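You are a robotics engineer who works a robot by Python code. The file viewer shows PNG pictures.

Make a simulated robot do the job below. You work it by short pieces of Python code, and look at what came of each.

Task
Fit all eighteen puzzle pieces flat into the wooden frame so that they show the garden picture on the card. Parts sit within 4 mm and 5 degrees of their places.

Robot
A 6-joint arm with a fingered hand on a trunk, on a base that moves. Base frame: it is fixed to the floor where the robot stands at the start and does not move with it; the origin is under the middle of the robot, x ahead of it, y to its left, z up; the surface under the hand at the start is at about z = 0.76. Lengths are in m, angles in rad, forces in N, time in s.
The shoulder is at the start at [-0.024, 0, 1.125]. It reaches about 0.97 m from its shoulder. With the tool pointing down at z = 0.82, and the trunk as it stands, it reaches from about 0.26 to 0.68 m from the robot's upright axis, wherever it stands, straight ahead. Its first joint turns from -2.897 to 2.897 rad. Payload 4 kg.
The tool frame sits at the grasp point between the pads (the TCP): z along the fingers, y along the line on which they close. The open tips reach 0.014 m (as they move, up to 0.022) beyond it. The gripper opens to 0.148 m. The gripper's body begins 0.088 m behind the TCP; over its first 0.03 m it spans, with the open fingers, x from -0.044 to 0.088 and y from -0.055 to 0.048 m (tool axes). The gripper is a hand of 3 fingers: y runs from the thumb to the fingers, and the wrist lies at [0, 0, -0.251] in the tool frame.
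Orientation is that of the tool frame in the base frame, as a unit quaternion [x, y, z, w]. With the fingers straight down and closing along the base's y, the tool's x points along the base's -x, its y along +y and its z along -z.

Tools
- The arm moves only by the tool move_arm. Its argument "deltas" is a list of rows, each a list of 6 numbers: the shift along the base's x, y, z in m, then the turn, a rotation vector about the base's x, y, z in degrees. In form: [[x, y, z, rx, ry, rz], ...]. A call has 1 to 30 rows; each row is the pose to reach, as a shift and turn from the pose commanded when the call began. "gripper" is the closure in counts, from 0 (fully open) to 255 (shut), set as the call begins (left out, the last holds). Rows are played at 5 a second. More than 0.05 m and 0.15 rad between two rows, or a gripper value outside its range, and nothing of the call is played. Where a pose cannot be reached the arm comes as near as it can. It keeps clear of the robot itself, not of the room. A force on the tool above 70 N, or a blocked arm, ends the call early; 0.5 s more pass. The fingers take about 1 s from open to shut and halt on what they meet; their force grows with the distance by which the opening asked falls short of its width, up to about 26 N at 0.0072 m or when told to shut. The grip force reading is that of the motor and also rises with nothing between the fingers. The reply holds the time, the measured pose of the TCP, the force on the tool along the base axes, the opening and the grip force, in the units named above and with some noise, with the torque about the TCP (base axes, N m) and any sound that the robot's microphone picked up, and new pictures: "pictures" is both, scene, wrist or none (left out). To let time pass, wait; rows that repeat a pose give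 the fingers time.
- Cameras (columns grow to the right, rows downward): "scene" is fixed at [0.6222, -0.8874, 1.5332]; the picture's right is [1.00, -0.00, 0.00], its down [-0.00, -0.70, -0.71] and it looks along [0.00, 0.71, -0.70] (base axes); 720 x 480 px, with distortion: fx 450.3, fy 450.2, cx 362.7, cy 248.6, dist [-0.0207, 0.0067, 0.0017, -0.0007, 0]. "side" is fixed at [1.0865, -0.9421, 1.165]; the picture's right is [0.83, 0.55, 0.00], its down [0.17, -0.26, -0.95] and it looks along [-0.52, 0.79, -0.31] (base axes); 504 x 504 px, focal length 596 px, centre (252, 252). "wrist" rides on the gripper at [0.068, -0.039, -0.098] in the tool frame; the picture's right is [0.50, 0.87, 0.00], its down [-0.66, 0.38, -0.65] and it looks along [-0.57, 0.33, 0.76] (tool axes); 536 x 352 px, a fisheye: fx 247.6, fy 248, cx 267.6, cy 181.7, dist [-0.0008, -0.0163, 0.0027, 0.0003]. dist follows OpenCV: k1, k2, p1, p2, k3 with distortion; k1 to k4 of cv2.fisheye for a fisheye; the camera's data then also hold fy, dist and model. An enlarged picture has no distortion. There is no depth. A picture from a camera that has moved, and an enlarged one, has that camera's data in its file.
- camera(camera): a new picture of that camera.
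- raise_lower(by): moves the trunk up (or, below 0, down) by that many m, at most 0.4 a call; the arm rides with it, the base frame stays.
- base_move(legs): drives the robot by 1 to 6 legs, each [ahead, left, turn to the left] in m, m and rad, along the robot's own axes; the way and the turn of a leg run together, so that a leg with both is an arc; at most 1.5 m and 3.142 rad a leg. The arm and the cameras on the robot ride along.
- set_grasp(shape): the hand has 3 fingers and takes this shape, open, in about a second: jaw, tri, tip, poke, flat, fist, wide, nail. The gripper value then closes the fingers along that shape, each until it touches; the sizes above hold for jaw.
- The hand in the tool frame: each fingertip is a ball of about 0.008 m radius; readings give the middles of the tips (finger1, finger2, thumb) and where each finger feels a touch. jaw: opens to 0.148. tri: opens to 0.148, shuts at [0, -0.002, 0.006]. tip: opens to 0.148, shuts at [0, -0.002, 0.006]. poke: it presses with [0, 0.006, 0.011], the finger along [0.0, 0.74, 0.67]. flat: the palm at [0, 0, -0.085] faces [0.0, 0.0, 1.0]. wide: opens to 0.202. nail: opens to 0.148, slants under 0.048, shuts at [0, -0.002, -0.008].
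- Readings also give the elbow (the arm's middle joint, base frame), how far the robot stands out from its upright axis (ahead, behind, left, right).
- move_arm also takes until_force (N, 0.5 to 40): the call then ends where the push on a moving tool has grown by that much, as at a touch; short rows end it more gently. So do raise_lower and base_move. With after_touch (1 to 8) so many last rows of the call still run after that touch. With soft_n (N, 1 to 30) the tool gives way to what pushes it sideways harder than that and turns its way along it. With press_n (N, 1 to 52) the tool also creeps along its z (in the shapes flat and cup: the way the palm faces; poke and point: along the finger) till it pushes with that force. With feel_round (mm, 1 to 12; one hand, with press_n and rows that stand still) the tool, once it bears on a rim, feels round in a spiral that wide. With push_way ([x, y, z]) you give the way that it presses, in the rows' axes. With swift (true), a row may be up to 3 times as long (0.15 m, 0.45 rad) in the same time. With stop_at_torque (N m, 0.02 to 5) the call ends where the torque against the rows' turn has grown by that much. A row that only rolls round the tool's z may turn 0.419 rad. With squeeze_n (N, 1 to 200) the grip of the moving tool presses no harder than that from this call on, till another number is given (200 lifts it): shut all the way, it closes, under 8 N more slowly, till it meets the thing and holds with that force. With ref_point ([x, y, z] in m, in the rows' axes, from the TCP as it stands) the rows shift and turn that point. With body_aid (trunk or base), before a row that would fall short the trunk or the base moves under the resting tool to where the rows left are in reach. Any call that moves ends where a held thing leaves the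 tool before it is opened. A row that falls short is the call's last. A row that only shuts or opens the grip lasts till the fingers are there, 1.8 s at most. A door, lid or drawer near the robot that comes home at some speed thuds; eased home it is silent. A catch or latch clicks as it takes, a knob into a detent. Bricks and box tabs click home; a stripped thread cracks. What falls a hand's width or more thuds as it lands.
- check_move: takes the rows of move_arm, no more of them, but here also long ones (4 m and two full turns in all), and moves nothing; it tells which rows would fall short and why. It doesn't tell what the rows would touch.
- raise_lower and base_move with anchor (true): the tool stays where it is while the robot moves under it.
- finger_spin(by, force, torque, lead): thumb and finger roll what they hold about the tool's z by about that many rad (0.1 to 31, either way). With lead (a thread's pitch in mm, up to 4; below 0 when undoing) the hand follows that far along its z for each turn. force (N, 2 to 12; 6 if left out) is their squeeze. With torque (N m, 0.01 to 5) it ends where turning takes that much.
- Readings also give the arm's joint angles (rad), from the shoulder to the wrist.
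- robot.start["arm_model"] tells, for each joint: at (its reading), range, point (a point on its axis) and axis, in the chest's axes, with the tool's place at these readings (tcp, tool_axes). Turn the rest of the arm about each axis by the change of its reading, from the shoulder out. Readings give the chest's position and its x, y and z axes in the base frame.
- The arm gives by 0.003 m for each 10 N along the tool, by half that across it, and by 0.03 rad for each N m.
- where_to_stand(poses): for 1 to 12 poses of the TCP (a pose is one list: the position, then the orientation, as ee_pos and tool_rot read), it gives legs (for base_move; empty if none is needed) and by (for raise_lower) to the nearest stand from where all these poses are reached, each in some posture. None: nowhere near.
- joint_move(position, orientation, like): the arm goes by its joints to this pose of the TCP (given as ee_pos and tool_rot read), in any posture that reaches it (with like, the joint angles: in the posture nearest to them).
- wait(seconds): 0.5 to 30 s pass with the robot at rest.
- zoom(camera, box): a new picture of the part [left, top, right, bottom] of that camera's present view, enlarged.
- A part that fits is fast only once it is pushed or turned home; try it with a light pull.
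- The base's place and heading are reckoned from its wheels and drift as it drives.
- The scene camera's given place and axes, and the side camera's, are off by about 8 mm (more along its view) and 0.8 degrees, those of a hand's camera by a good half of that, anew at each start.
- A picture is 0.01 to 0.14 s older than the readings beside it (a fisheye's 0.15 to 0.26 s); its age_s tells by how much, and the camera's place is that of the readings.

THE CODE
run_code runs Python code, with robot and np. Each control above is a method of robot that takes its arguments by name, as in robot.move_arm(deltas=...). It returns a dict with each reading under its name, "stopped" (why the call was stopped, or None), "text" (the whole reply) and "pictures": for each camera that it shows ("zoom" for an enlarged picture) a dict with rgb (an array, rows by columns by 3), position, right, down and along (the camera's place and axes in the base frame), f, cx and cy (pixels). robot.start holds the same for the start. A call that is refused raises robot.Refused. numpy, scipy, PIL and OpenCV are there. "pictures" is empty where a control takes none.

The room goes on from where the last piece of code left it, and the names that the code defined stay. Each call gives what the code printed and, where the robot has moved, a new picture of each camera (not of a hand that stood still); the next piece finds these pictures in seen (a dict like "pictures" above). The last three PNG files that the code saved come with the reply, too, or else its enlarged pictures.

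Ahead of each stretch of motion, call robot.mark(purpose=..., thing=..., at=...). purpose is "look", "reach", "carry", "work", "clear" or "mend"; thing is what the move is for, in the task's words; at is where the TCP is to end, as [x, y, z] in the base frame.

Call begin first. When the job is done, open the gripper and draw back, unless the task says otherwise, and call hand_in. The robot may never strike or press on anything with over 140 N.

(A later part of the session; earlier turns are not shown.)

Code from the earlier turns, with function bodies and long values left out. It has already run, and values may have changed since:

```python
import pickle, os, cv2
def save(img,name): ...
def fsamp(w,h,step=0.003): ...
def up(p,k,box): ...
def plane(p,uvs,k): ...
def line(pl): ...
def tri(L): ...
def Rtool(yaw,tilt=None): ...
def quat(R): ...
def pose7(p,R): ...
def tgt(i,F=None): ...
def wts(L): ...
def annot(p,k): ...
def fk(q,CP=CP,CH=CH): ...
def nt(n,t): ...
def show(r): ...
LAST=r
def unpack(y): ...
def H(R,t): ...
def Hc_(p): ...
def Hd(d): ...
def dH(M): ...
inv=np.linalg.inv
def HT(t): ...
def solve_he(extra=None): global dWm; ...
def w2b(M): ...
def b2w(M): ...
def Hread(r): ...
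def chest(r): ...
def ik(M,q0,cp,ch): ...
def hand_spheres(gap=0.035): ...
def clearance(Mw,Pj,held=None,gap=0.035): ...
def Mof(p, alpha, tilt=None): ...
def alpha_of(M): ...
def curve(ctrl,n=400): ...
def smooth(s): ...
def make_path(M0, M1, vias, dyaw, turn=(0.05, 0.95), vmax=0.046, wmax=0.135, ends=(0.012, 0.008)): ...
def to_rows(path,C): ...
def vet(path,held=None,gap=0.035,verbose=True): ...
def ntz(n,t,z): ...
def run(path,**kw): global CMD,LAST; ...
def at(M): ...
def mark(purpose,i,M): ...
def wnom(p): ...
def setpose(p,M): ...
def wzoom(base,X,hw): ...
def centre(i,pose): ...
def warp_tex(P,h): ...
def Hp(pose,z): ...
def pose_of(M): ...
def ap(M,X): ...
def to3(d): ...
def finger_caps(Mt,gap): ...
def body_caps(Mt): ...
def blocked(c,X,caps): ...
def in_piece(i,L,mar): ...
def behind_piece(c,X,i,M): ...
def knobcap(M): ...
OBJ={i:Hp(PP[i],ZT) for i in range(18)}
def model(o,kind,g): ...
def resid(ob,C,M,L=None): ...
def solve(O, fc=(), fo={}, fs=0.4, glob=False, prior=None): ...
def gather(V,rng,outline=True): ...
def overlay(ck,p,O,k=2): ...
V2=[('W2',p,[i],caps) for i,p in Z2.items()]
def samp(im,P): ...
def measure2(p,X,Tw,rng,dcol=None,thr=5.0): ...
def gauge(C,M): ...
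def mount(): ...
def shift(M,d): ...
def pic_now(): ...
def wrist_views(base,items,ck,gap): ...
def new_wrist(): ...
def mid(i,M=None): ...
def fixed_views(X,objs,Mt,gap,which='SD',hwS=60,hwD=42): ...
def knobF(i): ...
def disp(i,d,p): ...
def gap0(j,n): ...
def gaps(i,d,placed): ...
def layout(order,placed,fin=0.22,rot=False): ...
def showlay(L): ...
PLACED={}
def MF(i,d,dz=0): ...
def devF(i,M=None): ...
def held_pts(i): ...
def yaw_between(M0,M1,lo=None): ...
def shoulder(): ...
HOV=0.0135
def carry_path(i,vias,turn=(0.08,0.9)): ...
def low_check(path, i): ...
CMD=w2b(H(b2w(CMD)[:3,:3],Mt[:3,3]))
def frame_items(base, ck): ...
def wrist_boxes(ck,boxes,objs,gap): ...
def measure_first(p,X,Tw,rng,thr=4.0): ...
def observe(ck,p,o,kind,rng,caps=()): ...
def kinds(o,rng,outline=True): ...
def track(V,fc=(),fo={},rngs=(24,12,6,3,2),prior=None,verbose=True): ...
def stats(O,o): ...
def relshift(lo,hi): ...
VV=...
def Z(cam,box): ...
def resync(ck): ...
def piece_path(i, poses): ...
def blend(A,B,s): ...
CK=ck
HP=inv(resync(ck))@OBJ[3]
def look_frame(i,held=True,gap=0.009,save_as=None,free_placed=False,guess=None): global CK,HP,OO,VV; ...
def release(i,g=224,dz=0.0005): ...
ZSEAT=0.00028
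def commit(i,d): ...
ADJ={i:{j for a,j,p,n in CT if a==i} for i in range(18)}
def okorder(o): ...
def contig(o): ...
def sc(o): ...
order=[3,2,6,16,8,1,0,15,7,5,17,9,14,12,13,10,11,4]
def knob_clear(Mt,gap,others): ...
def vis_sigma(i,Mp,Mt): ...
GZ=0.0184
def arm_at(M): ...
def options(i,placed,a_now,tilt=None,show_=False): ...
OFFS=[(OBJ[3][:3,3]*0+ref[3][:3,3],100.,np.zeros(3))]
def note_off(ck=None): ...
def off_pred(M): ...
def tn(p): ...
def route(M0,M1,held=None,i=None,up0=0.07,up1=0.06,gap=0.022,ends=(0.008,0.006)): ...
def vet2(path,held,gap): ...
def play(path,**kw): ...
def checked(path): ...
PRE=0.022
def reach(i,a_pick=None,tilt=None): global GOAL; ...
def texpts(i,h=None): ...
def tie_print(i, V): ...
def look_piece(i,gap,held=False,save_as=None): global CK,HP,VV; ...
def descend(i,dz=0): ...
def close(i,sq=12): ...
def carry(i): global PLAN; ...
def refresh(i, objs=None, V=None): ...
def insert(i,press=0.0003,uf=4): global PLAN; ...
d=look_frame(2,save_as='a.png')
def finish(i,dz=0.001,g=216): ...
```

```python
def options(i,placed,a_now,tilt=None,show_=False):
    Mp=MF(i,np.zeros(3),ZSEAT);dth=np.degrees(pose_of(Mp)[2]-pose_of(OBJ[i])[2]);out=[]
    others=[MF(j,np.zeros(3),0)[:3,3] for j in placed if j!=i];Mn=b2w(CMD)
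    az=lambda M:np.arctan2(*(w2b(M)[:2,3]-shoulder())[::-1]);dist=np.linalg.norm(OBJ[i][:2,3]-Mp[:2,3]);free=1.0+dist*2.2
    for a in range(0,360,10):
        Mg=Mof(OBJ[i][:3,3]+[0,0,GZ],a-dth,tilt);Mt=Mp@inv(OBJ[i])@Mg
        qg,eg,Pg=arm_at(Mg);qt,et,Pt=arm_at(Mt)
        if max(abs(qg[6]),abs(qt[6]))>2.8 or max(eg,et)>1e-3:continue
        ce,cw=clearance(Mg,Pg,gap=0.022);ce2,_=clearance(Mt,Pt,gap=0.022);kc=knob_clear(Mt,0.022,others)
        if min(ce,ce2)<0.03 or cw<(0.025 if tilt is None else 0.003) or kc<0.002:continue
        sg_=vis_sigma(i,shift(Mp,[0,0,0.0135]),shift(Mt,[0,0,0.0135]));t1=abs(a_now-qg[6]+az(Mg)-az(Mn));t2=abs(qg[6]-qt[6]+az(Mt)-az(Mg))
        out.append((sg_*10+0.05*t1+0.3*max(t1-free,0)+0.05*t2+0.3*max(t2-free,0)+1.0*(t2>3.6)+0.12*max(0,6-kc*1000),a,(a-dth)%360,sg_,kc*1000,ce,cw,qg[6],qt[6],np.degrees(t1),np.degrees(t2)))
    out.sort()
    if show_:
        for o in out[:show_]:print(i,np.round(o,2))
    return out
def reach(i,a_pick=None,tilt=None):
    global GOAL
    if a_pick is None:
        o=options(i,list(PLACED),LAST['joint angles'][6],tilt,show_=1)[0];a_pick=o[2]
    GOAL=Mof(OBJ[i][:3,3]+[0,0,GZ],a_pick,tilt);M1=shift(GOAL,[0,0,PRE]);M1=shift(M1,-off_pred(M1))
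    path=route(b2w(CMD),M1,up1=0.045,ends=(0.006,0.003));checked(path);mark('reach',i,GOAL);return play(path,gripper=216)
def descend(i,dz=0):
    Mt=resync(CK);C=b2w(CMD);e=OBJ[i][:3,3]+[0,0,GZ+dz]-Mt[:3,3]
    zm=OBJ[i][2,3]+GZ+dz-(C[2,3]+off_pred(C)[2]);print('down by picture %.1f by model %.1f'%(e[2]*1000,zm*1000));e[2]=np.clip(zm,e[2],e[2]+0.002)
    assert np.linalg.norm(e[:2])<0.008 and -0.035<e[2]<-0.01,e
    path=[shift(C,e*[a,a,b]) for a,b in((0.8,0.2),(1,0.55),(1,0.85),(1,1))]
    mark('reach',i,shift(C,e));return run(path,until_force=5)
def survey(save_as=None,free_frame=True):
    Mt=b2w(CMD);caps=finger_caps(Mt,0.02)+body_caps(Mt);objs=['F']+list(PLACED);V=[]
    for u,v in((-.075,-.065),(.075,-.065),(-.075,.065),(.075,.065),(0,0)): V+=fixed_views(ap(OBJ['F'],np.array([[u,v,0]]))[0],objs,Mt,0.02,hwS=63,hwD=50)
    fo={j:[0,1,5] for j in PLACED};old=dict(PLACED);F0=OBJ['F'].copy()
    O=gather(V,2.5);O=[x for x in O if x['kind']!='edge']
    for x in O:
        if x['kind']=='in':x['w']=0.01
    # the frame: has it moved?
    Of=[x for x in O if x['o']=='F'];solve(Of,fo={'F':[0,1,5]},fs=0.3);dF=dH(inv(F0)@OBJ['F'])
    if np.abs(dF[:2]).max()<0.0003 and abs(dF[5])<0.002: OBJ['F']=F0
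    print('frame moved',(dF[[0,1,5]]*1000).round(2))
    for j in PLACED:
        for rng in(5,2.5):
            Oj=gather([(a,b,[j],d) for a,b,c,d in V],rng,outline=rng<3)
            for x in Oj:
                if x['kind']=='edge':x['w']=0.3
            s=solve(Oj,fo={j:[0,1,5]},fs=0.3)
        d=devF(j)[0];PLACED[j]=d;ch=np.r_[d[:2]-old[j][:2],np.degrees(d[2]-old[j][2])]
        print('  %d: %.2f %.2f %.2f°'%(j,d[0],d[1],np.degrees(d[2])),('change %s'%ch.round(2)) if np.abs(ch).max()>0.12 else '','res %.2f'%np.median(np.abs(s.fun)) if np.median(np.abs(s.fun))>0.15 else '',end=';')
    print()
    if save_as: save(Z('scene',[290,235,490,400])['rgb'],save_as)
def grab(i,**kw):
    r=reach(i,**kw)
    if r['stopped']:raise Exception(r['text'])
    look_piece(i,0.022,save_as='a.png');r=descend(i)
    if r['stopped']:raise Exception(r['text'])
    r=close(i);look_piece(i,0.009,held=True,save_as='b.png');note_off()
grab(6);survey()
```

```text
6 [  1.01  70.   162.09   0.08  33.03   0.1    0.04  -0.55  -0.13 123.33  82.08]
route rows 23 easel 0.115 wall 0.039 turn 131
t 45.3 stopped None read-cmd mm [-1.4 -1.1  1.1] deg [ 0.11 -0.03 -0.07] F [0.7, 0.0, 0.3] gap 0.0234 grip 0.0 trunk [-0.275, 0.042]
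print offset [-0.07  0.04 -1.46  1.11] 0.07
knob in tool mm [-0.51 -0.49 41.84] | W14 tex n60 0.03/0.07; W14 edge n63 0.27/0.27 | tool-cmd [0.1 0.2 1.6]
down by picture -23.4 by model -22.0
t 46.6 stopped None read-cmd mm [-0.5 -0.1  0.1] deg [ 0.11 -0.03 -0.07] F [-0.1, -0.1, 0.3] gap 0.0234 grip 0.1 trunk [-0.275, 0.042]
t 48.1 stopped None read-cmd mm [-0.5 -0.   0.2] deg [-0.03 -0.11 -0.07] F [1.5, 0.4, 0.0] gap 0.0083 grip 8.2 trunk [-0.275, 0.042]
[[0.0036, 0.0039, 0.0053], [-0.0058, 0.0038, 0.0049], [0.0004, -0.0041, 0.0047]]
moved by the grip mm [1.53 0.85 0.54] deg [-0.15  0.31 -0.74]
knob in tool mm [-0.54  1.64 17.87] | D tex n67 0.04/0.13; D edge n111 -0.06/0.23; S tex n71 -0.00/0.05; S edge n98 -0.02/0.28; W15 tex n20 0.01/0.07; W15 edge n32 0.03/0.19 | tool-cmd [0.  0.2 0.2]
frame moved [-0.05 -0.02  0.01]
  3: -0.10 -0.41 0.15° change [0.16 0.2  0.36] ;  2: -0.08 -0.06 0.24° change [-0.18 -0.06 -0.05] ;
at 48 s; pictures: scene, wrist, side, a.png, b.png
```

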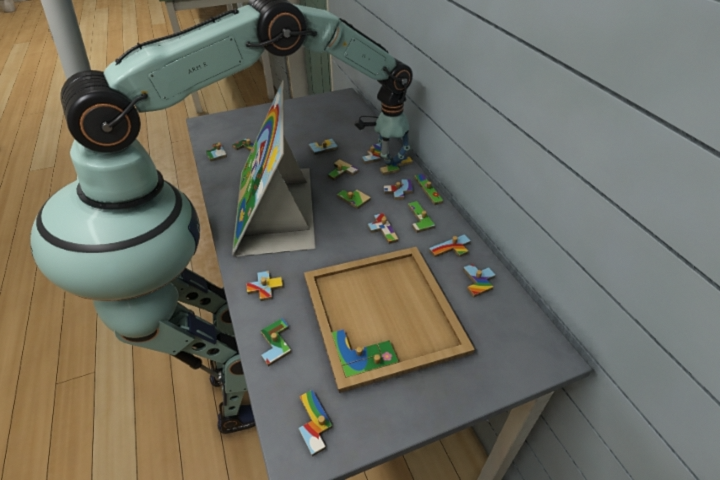

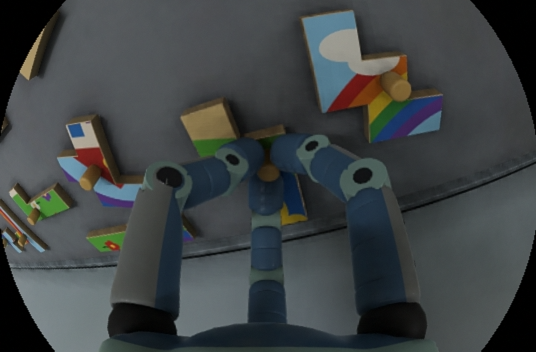

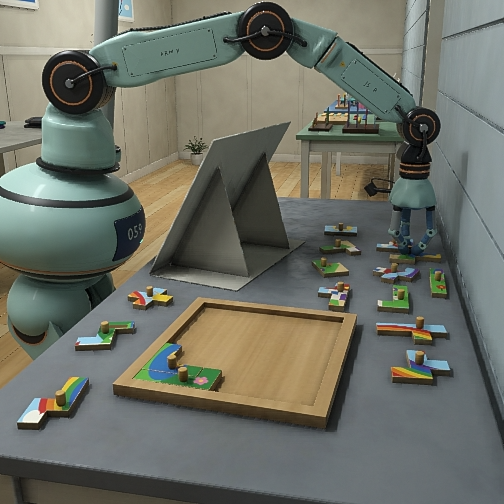

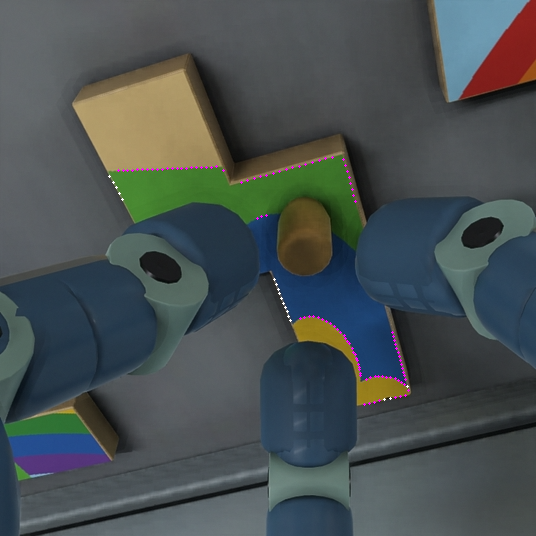

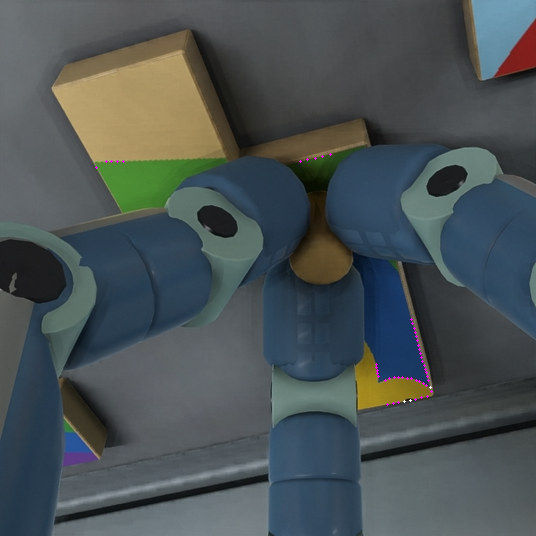

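```python
def hover(i):
    r=carry(i)
    if r['stopped']:raise Exception(r['text'])
    d=look_frame(i,save_as='a.png');note_off();print(gaps(i,d,PLACED))
hover(6)
```

```text
plan {'fin': array([-0.    , -0.7837, -0.    ]), 'ins': array([-1.0695,  0.4963, -0.    ]), 'c': np.float64(1.5)}
route rows 18 easel 0.107 wall 0.030 turn -92
over knobs 0.042
t 52.2 stopped None read-cmd mm [-0.2 -0.5 -0.5] deg [-0.13  0.19 -0.03] F [-0.8, 0.2, 0.9] gap 0.0073 grip 8.9 trunk [-0.275, 0.042]
fit 0.16 1229
change in hand mm [ 0.33  0.05 -0.01] deg [ 1.11 -0.24 -0.18]
piece 6 dev mm [-1.01  0.01] yaw deg -0.18 z 13.83 tilt [-0.22 -0.89]
D tex n50 -0.06/0.11; D edge n113 0.23/0.24; S tex n66 0.02/0.22; S edge n124 0.50/0.64; W16 tex n48 0.01/0.08; W16 edge n61 0.31/0.39
tool-cmd mm [ 1.9  -1.46  0.39] deg [-0.05  0.22  0.  ]
{(3, 'D'): 0.81, (3, 'R'): 1.4, ('F', 'D'): 0.98}
at 53 s; pictures: scene, wrist, side, a.png
```

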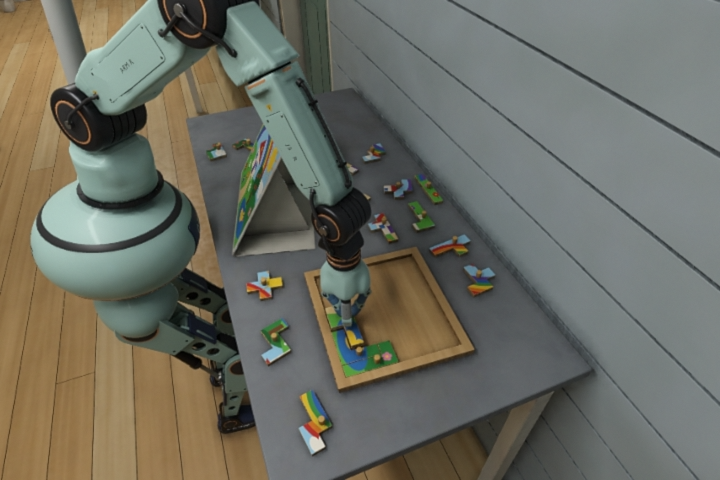

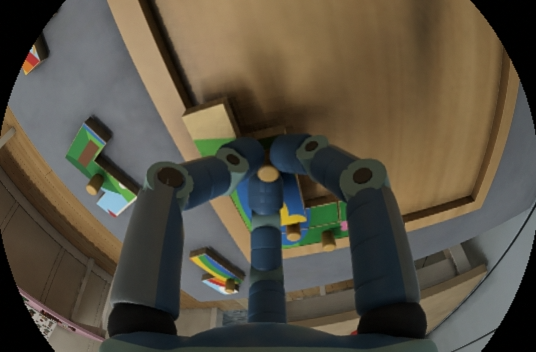

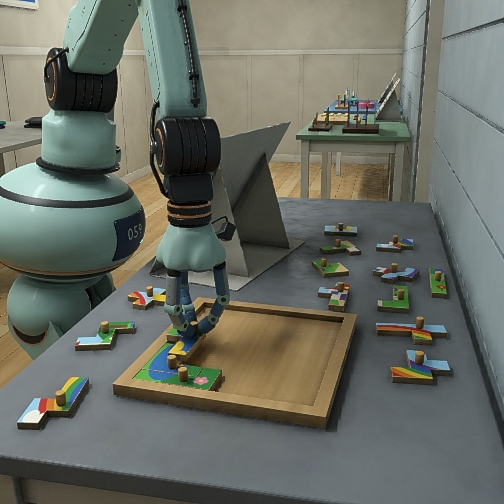

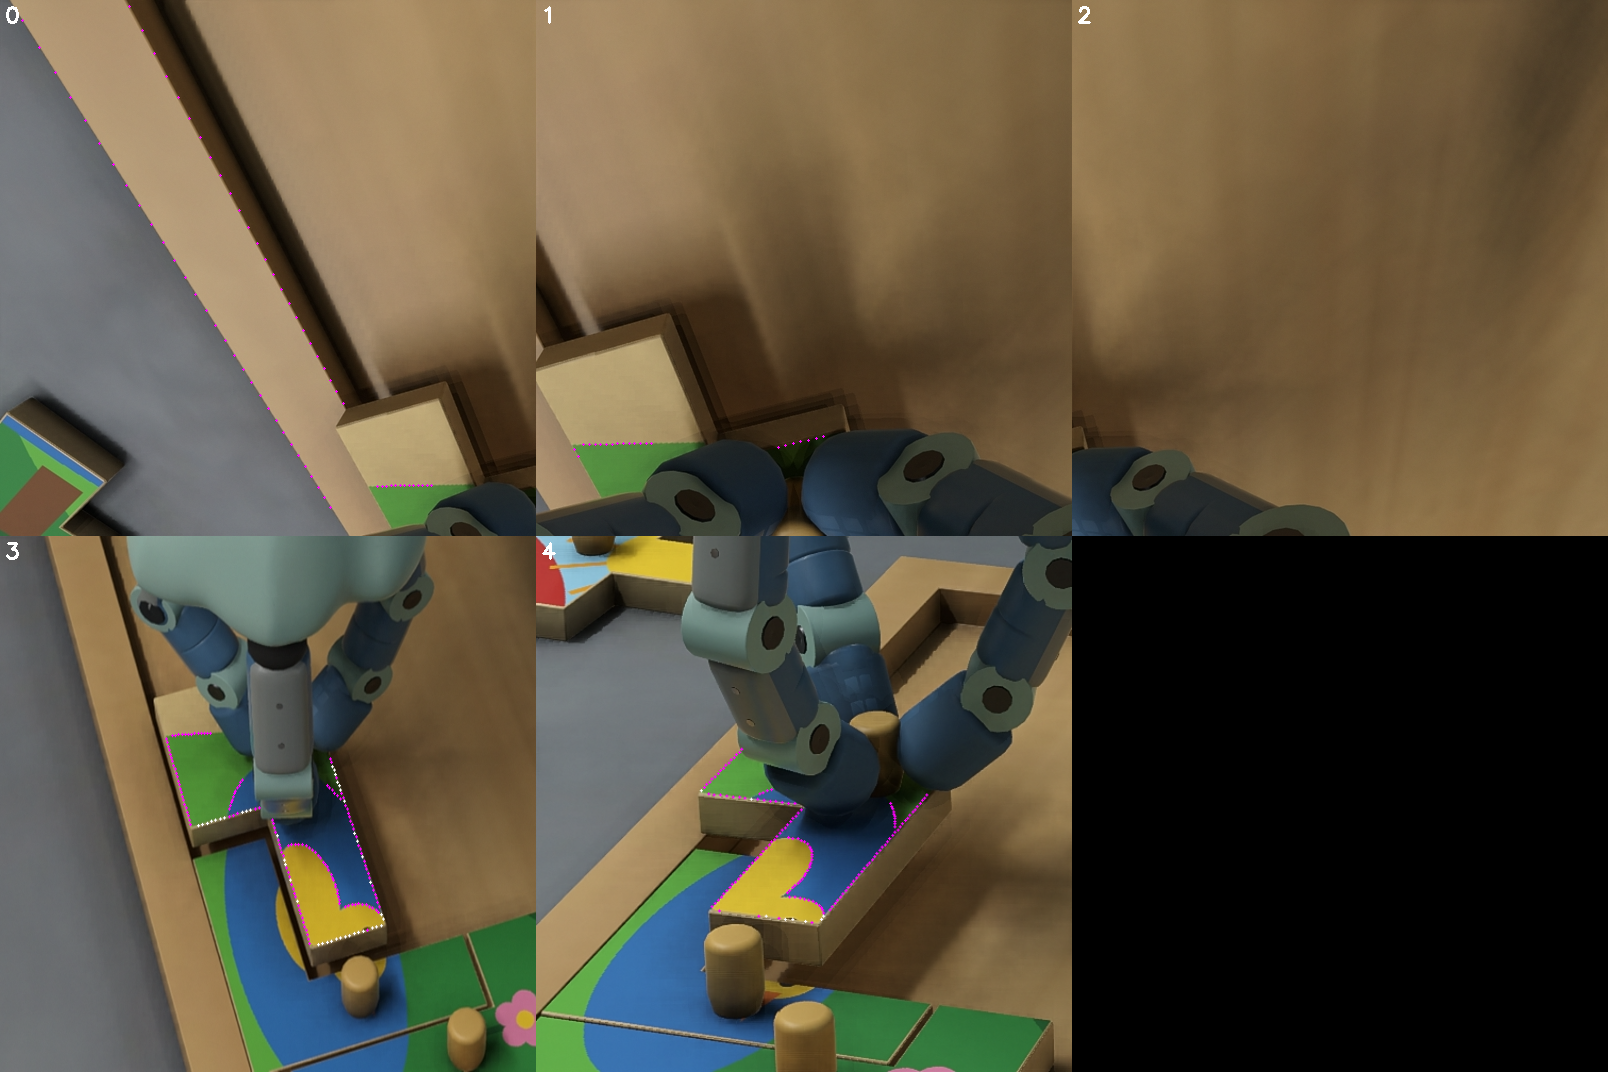

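```python
def insert(i,press=0.0004,uf=4):
    global PLAN
    PLAN=layout([j for j in order if j not in PLACED],PLACED,rot=True)[0][i];ins,fin=PLAN['ins'],PLAN['fin'];print('plan',PLAN,gaps(i,ins,PLACED))
    d,z,t=devF(i);A=MF(i,ins,min(0.0128,max(z/1000,0.012)))
    big=np.linalg.norm(d[:2]-ins[:2])>2 or abs(d[2]-ins[2])>0.025
    poses=([blend(OBJ[i],A,0.55)] if big else [])+[A,MF(i,ins,0.0114),MF(i,ins,0.0098),MF(i,ins,0.007),MF(i,ins*0.6+fin*0.4,0.004),MF(i,fin,0.0014),MF(i,fin,0.0002),MF(i,fin,ZSEAT-press)]
    path=piece_path(i,poses);mark('carry',i,path[-1]);return run(path,until_force=uf)
def finish(i,g=216):
    dz=0.001 if HP[2,3]<0.0172 else 0.0
    r=release(i,g,dz);d=look_frame(i,held=False,gap=r['finger_gap'],save_as='a.png');z,t=devF(i)[1:]
    if abs(z-0.28)<0.5 and np.abs(t).max()<0.6:
        commit(i,d);print('LAID',i,d[:2].round(2),'%.2f'%np.degrees(d[2]),gaps(i,d,PLACED));return True
    print('NOT FLAT');return False
def lay(i):
    r=insert(i);d=look_frame(i,save_as='a.png');g=gaps(i,d,PLACED);print(g);z,t=devF(i)[1:];fin=PLAN['fin']
    if r['stopped'] is None and z<1.3 and np.abs(t).max()<0.8 and np.linalg.norm(d[:2]-fin[:2])<0.4 and abs(d[2]-fin[2])<0.006: return finish(i)
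    print('HOLDING: look first',r['stopped'])
lay(6)
```

```text
plan {'fin': array([-0.    , -0.7837, -0.    ]), 'ins': array([-1.0695,  0.4963, -0.    ]), 'c': np.float64(1.5)} {(3, 'D'): 1.5, (3, 'R'): 1.5, ('F', 'D'): 1.51}
t 54.5 stopped None read-cmd mm [-0.2 -0.2  1.1] deg [-0.21 -0.27  0.05] F [-0.4, -0.1, -0.9] gap 0.0088 grip 8.5 trunk [-0.275, 0.042]
fit 0.23 1266
change in hand mm [ 0.38  0.1  -0.  ] deg [-1.37 -0.61  0.99]
piece 6 dev mm [0.03 0.3 ] yaw deg 0.82 z 0.60 tilt [-0.71  0.98]
D tex n50 -0.06/0.13; D edge n96 0.11/0.14; S tex n66 -0.11/0.29; S edge n115 0.39/0.72; W17 tex n50 0.02/0.07; W17 edge n58 0.45/0.56
tool-cmd mm [ 2.62 -0.84  1.11] deg [-0.03 -0.17 -0.17]
{(3, 'D'): 1.62, (3, 'R'): -0.03, ('F', 'D'): 0.76}
HOLDING: look first None
at 55 s; pictures: scene, wrist, side, a.png
```

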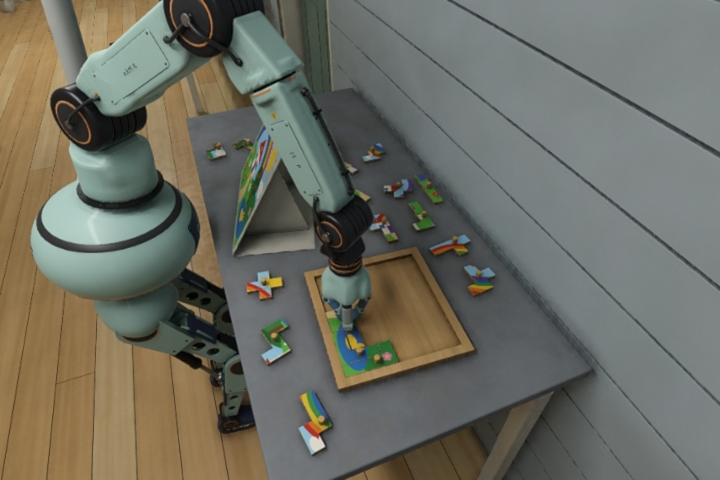

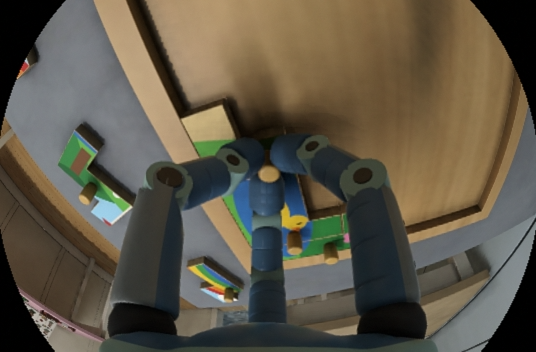

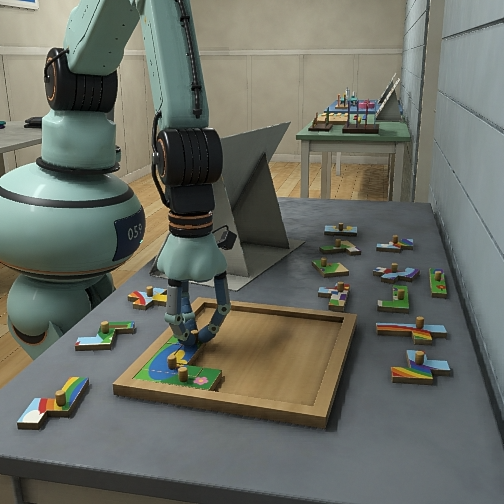

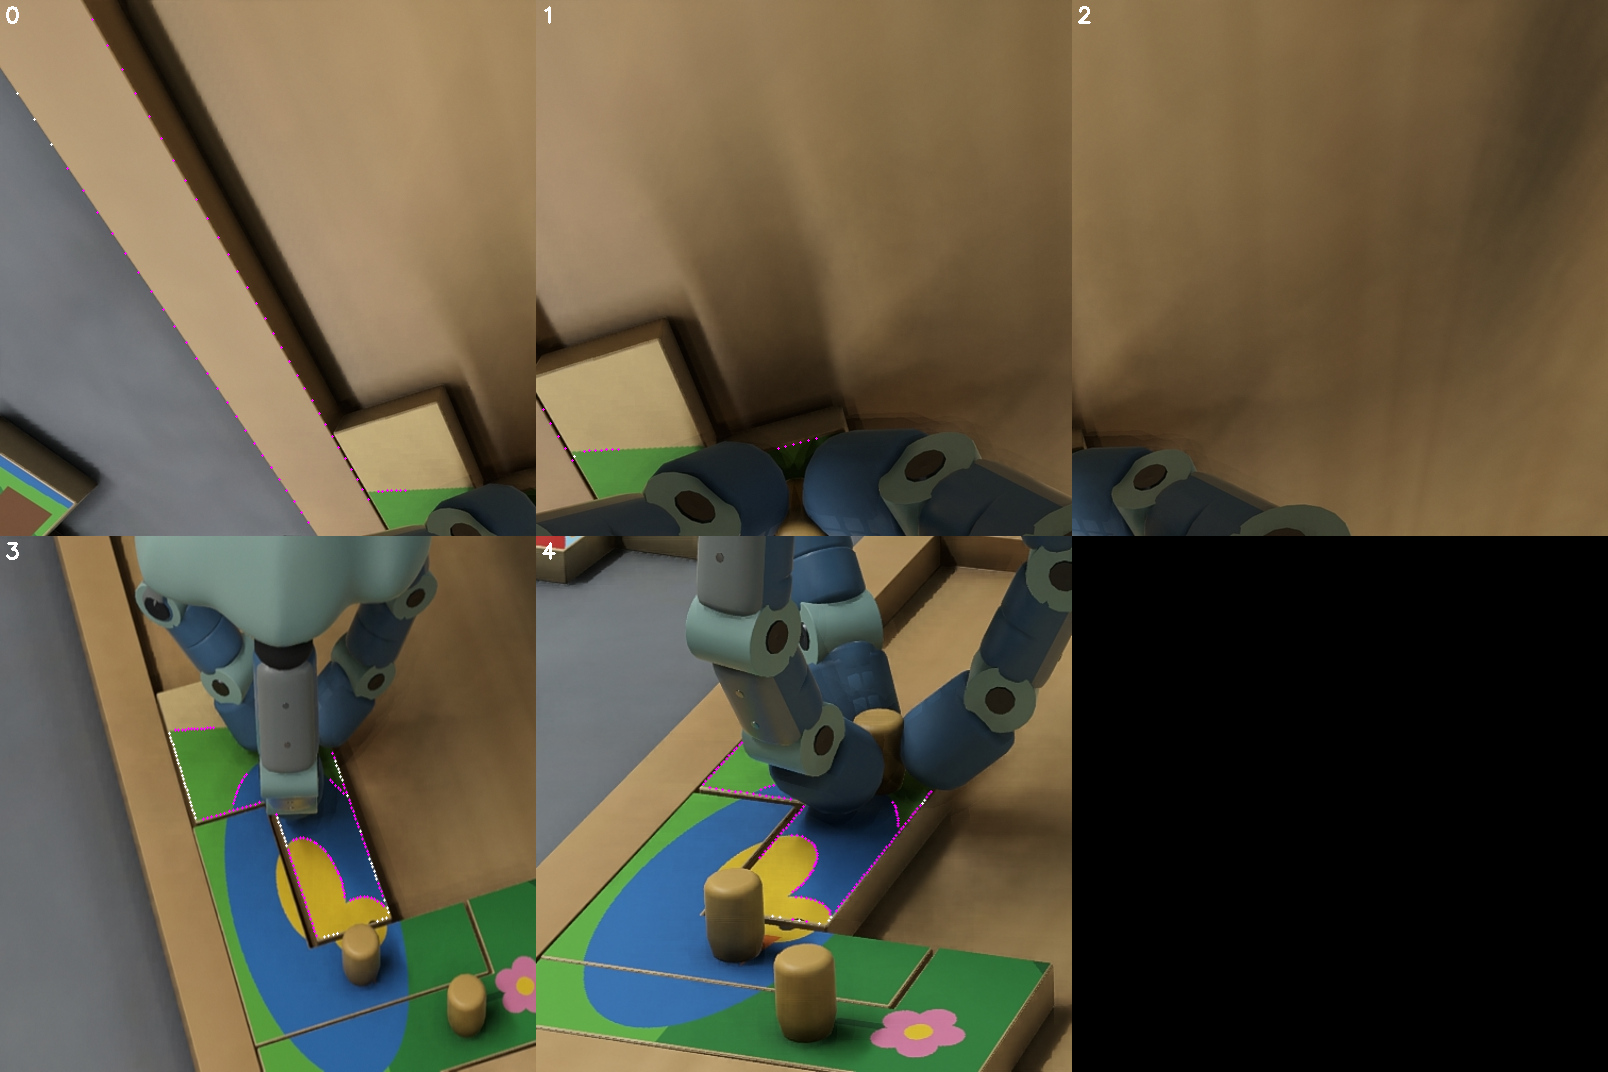

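```python
LAST=robot.wait(seconds=0.5);print(LAST['ft_force'],LAST['grip_force'],LAST['fingertips'],LAST.get('touch'))
d=look_frame(6,save_as='a.png');print(gaps(6,d,PLACED))
save(cv2.resize(VV[-1][1]['rgb'],None,fx=2,fy=2,interpolation=cv2.INTER_CUBIC),'b.png');save(cv2.resize(Z('wrist',[215,115,325,225])['rgb'],None,fx=1.5,fy=1.5),'c.png')
```

```text
[0.4, -0.2, -0.2] 8.2 [[0.0095, 0.0057, 0.0048], [-0.0117, 0.0067, 0.0044], [-0.0004, -0.0092, 0.0047]] [[0.0049, 0.0042, 0.0055], [-0.006, 0.0047, 0.0053], [-0.0006, -0.0047, 0.0053]]
fit 0.2 1273
change in hand mm [-0.15 -0.08  0.23] deg [0.02 0.08 0.07]
piece 6 dev mm [0.02 0.2 ] yaw deg 0.90 z 0.67 tilt [-0.64  0.92]
D tex n50 -0.09/0.13; D edge n97 0.20/0.22; S tex n67 -0.11/0.18; S edge n116 0.59/0.91; W18 tex n46 0.04/0.16; W18 edge n58 0.16/0.34
tool-cmd mm [ 2.62 -0.97  0.95] deg [-0.02 -0.22 -0.15]
{(3, 'D'): 1.55, (3, 'R'): -0.06, ('F', 'D'): 0.61}
at 55 s; pictures: scene, wrist, side, a.png, b.png, c.png
```

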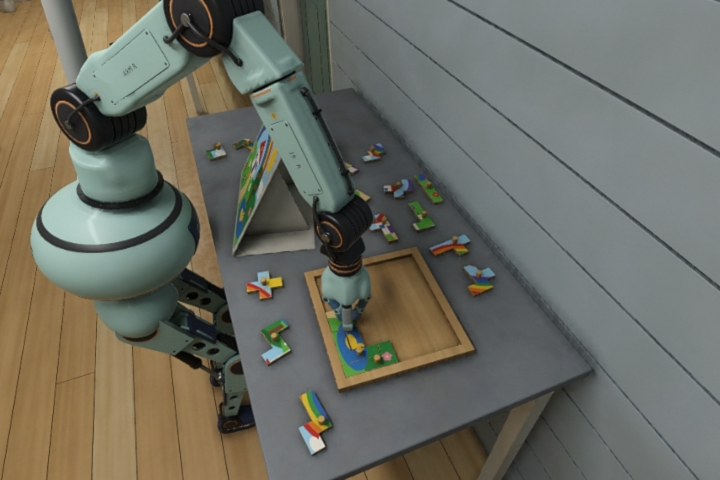

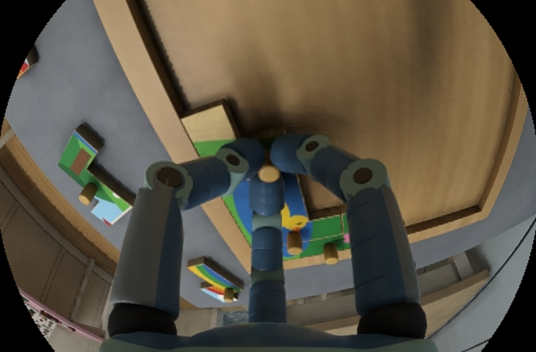

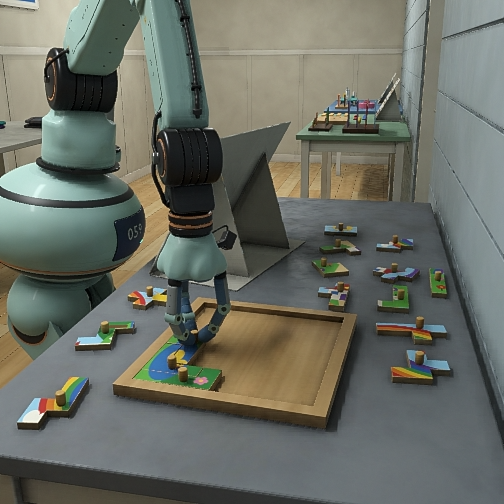

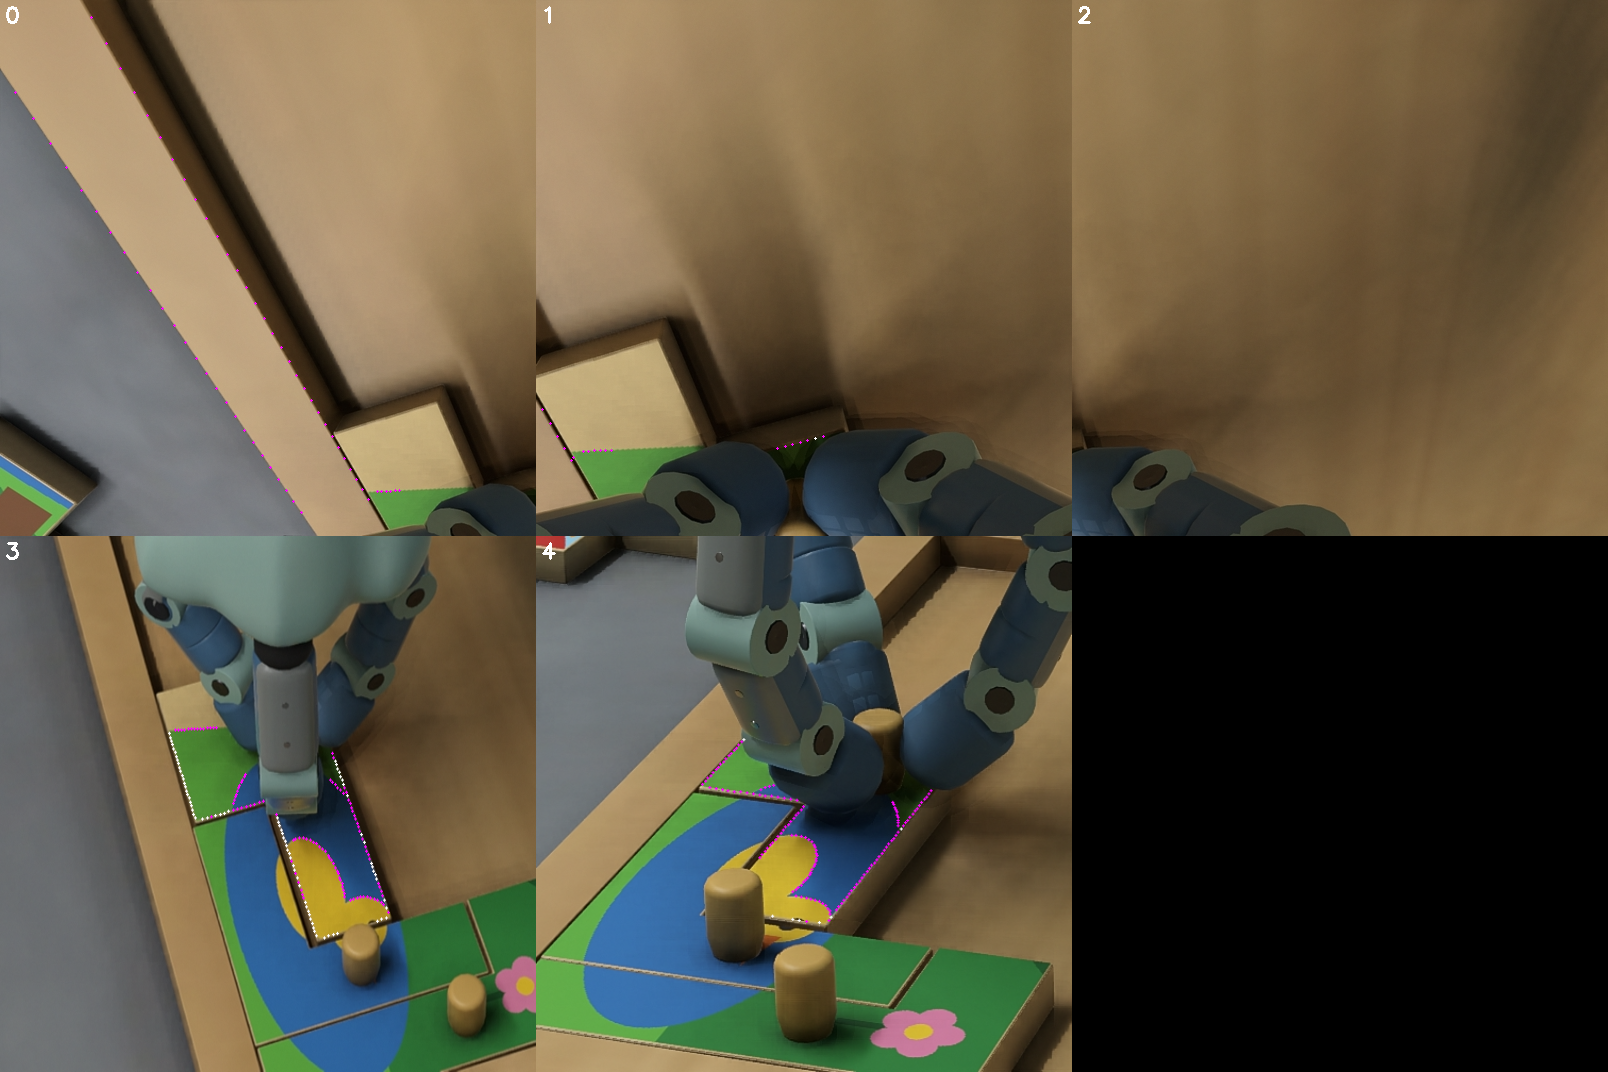

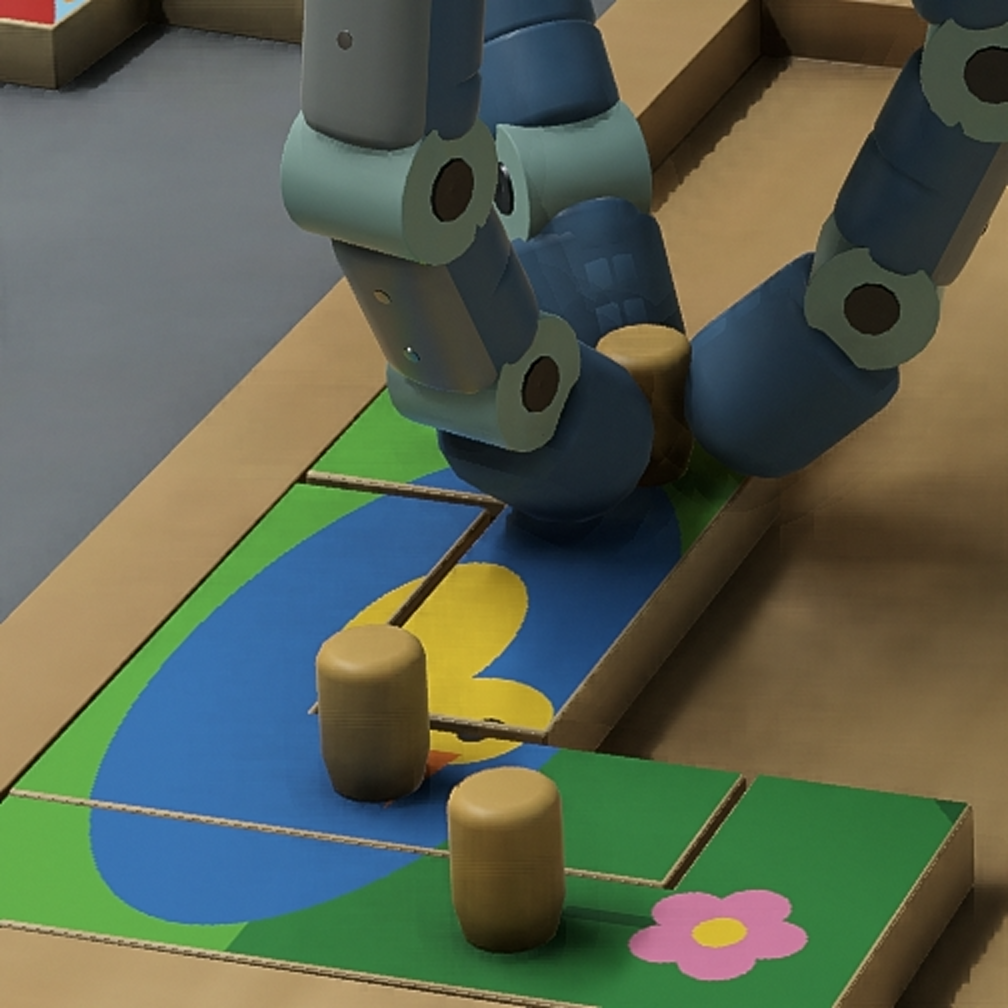

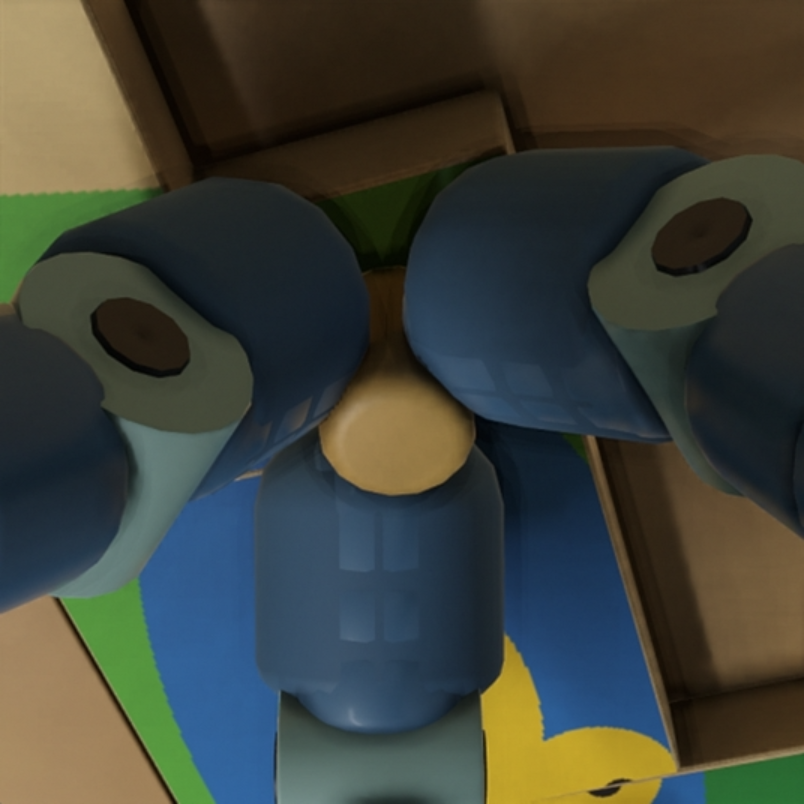

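```python
def nudge(i,fin=None,press=0.0004):
    fin=PLAN['fin'] if fin is None else np.array(fin,float);d,z,t=devF(i);z=max(z/1000,0.0007)
    poses=[blend(OBJ[i],MF(i,fin,z),0.6),MF(i,fin,z),MF(i,fin,ZSEAT-press),MF(i,fin,ZSEAT-press)]
    path=piece_path(i,poses);mark('carry',i,path[-1]);r=run(path,until_force=4);d=look_frame(i,save_as='a.png');print(gaps(i,d,PLACED));return r
O=track(VV[-2:],fo={6:range(6)},rngs=(3,2));print(devF(6),stats(O,6))
O=track(VV,fc=[CK],fo={6:range(6)},rngs=(3,2));print(devF(6))
r=nudge(6,[-0.05,-0.68,0])
```

```text
fit 0.24 336
(array([0.1354, 0.2681, 0.0148]), np.float64(0.7393121458191265), array([-0.6622,  0.938 ])) D tex n50 -0.11/0.15; D edge n96 0.16/0.17; S tex n67 -0.01/0.13; S edge n117 0.70/0.88
fit 0.2 1273
(array([0.0261, 0.2089, 0.0157]), np.float64(0.6731143357749936), array([-0.6432,  0.921 ]))
t 56.0 stopped None read-cmd mm [-0.1  0.1  1.9] deg [-0.09  0.09  0.18] F [0.9, 0.4, 1.5] gap 0.0089 grip 9.0 trunk [-0.275, 0.042]
fit 0.21 1227
change in hand mm [0.23 0.22 0.12] deg [ 0.31  0.08 -0.35]
piece 6 dev mm [ 0.1  -0.88] yaw deg -0.22 z 0.20 tilt [ 0.04 -0.17]
D tex n48 -0.04/0.09; D edge n93 0.17/0.22; S tex n65 -0.08/0.20; S edge n114 0.55/0.77; W19 tex n46 0.03/0.11; W19 edge n60 0.32/0.39
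tool-cmd mm [ 2.23 -1.    1.15] deg [-0.1  -0.09 -0.03]
{(3, 'D'): -0.13, (3, 'R'): 0.28, ('F', 'D'): 0.09}
at 56 s; pictures: scene, wrist, side, a.png
```

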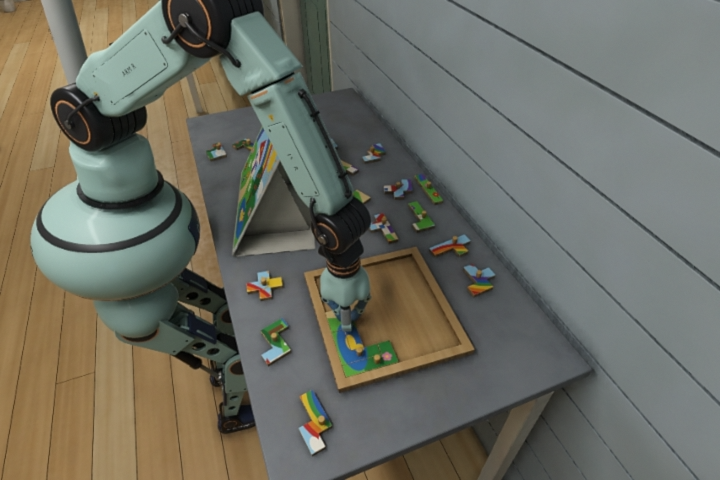

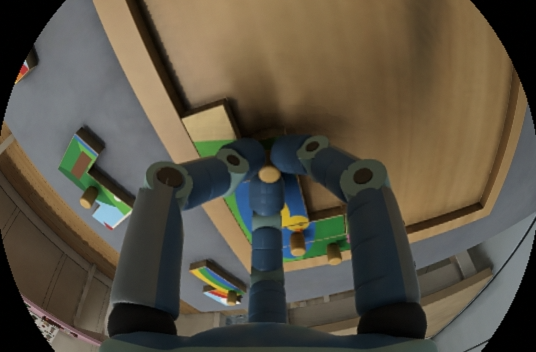

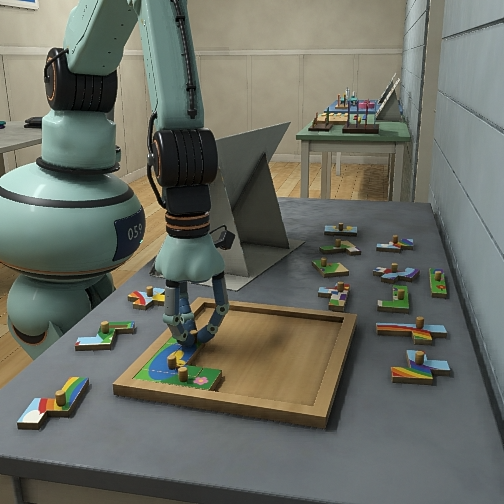

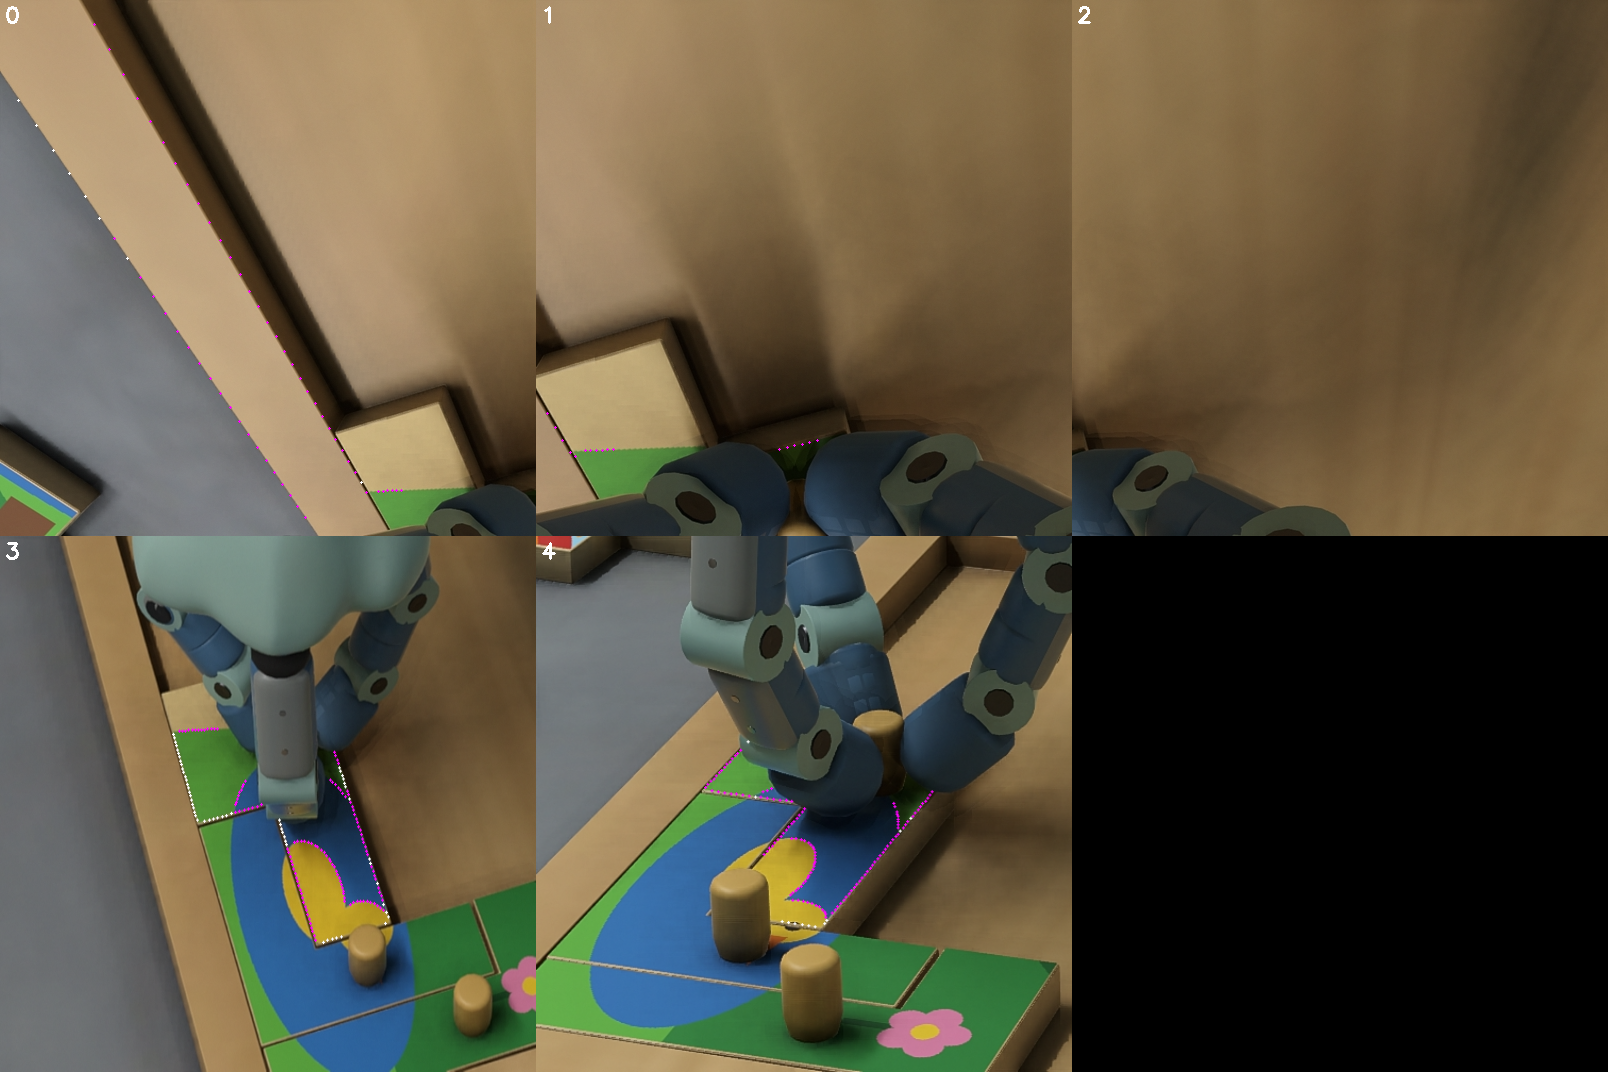

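```python
SQ=7
def close(i,sq=None):
    r=run([b2w(CMD)],gripper=255,squeeze_n=sq or SQ);print(r.get('touch'),r['fingertips']);return r
if finish(6):
    grab(16);survey()
```

```text
t 57.4 stopped None read-cmd mm [-0.2  0.1  1.6] deg [-0.09  0.09  0.18] F [0.3, -0.2, 1.7] gap 0.0228 grip 4.4 trunk [-0.275, 0.042]
[None, [-0.0158, 0.0078, 0.0158], [-0.0026, -0.0204, 0.0151]] [[0.018, 0.0099, 0.0063], [-0.017, 0.0103, 0.006], [-0.0003, -0.0193, 0.0055]]
fit 0.22 1396
piece 6 dev mm [ 0.13 -0.81] yaw deg -0.27 z 0.29 tilt [ 0.11 -0.33]
D tex n45 -0.04/0.13; D edge n78 0.16/0.25; S tex n58 -0.14/0.25; S edge n109 0.45/0.93; W20 tex n55 0.08/0.14; W20 edge n97 0.38/0.41
tool-cmd mm [ 2.23 -1.05  0.1 ] deg [-0.07 -0.04 -0.05]
LAID 6 [ 0.13 -0.81] -0.27 {(3, 'D'): -0.12, (3, 'R'): 0.24, ('F', 'D'): 0.14}
16 [  1.32 120.   320.26   0.07  20.57   0.2    0.47   1.3   -0.92  96.99 143.13]
route rows 18 easel 0.182 wall 0.358 turn -109
t 58.2 stopped stopped in row 2: the held thing left the tool; the commanded pose is now the measured one read-cmd mm [140.9  36.1 -11.8] deg [  0.26  -0.41 109.67] F [0.8, 0.3, 0.3] gap 0.0215 grip 0.2 trunk [-0.275, 0.042]
Traceback (most recent call last):
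  File "code58", line 5, in <module>
    grab(16);survey()
    ~~~~^^^^
  File "code53", line 52, in grab
    if r['stopped']:raise Exception(r['text'])
                    ^^^^^^^^^^^^^^^^^^^^^^^^^^
Exception: clock: 58.2
ee_pos: [0.5786, -0.338, 0.796]
tool_rot: [0.861, 0.508, 0.002, -0.003]
ft_force: [0.8, 0.3, 0.3]
wrist_torque: [0.0, 0.01, 0.0]
finger_gap: 0.0215
grip_force: 0.2
shape: jaw
fingertips: [[0.017, 0.0104, 0.0056], [-0.017, 0.0103, 0.006], [-0.0003, -0.0193, 0.0055]]
joint angles: [0.836, 0.794, 0.0, 1.766, 0.22, 0.503, -0.148]
elbow: [0.4156, -0.225, 1.332]
joints allow a turn about the tool's z of: [3.142, -2.793]
trunk travel left (down, up): [-0.275, 0.042]
robot x, y, heading: [0.1504, -0.0967, 0.369]
stands out: [0.376, 0.278, 0.346, 0.442]
chest position: [0.0981, -0.1165, 1.1292]
chest axes: [[0.9244, 0.3576, -0.1323], [-0.3608, 0.9326, 0.0001], [0.1234, 0.0476, 0.9912]]
stopped in row 2: the held thing left the tool; the commanded pose is now the measured one
at 58 s; pictures: scene, wrist, side, a.png
```

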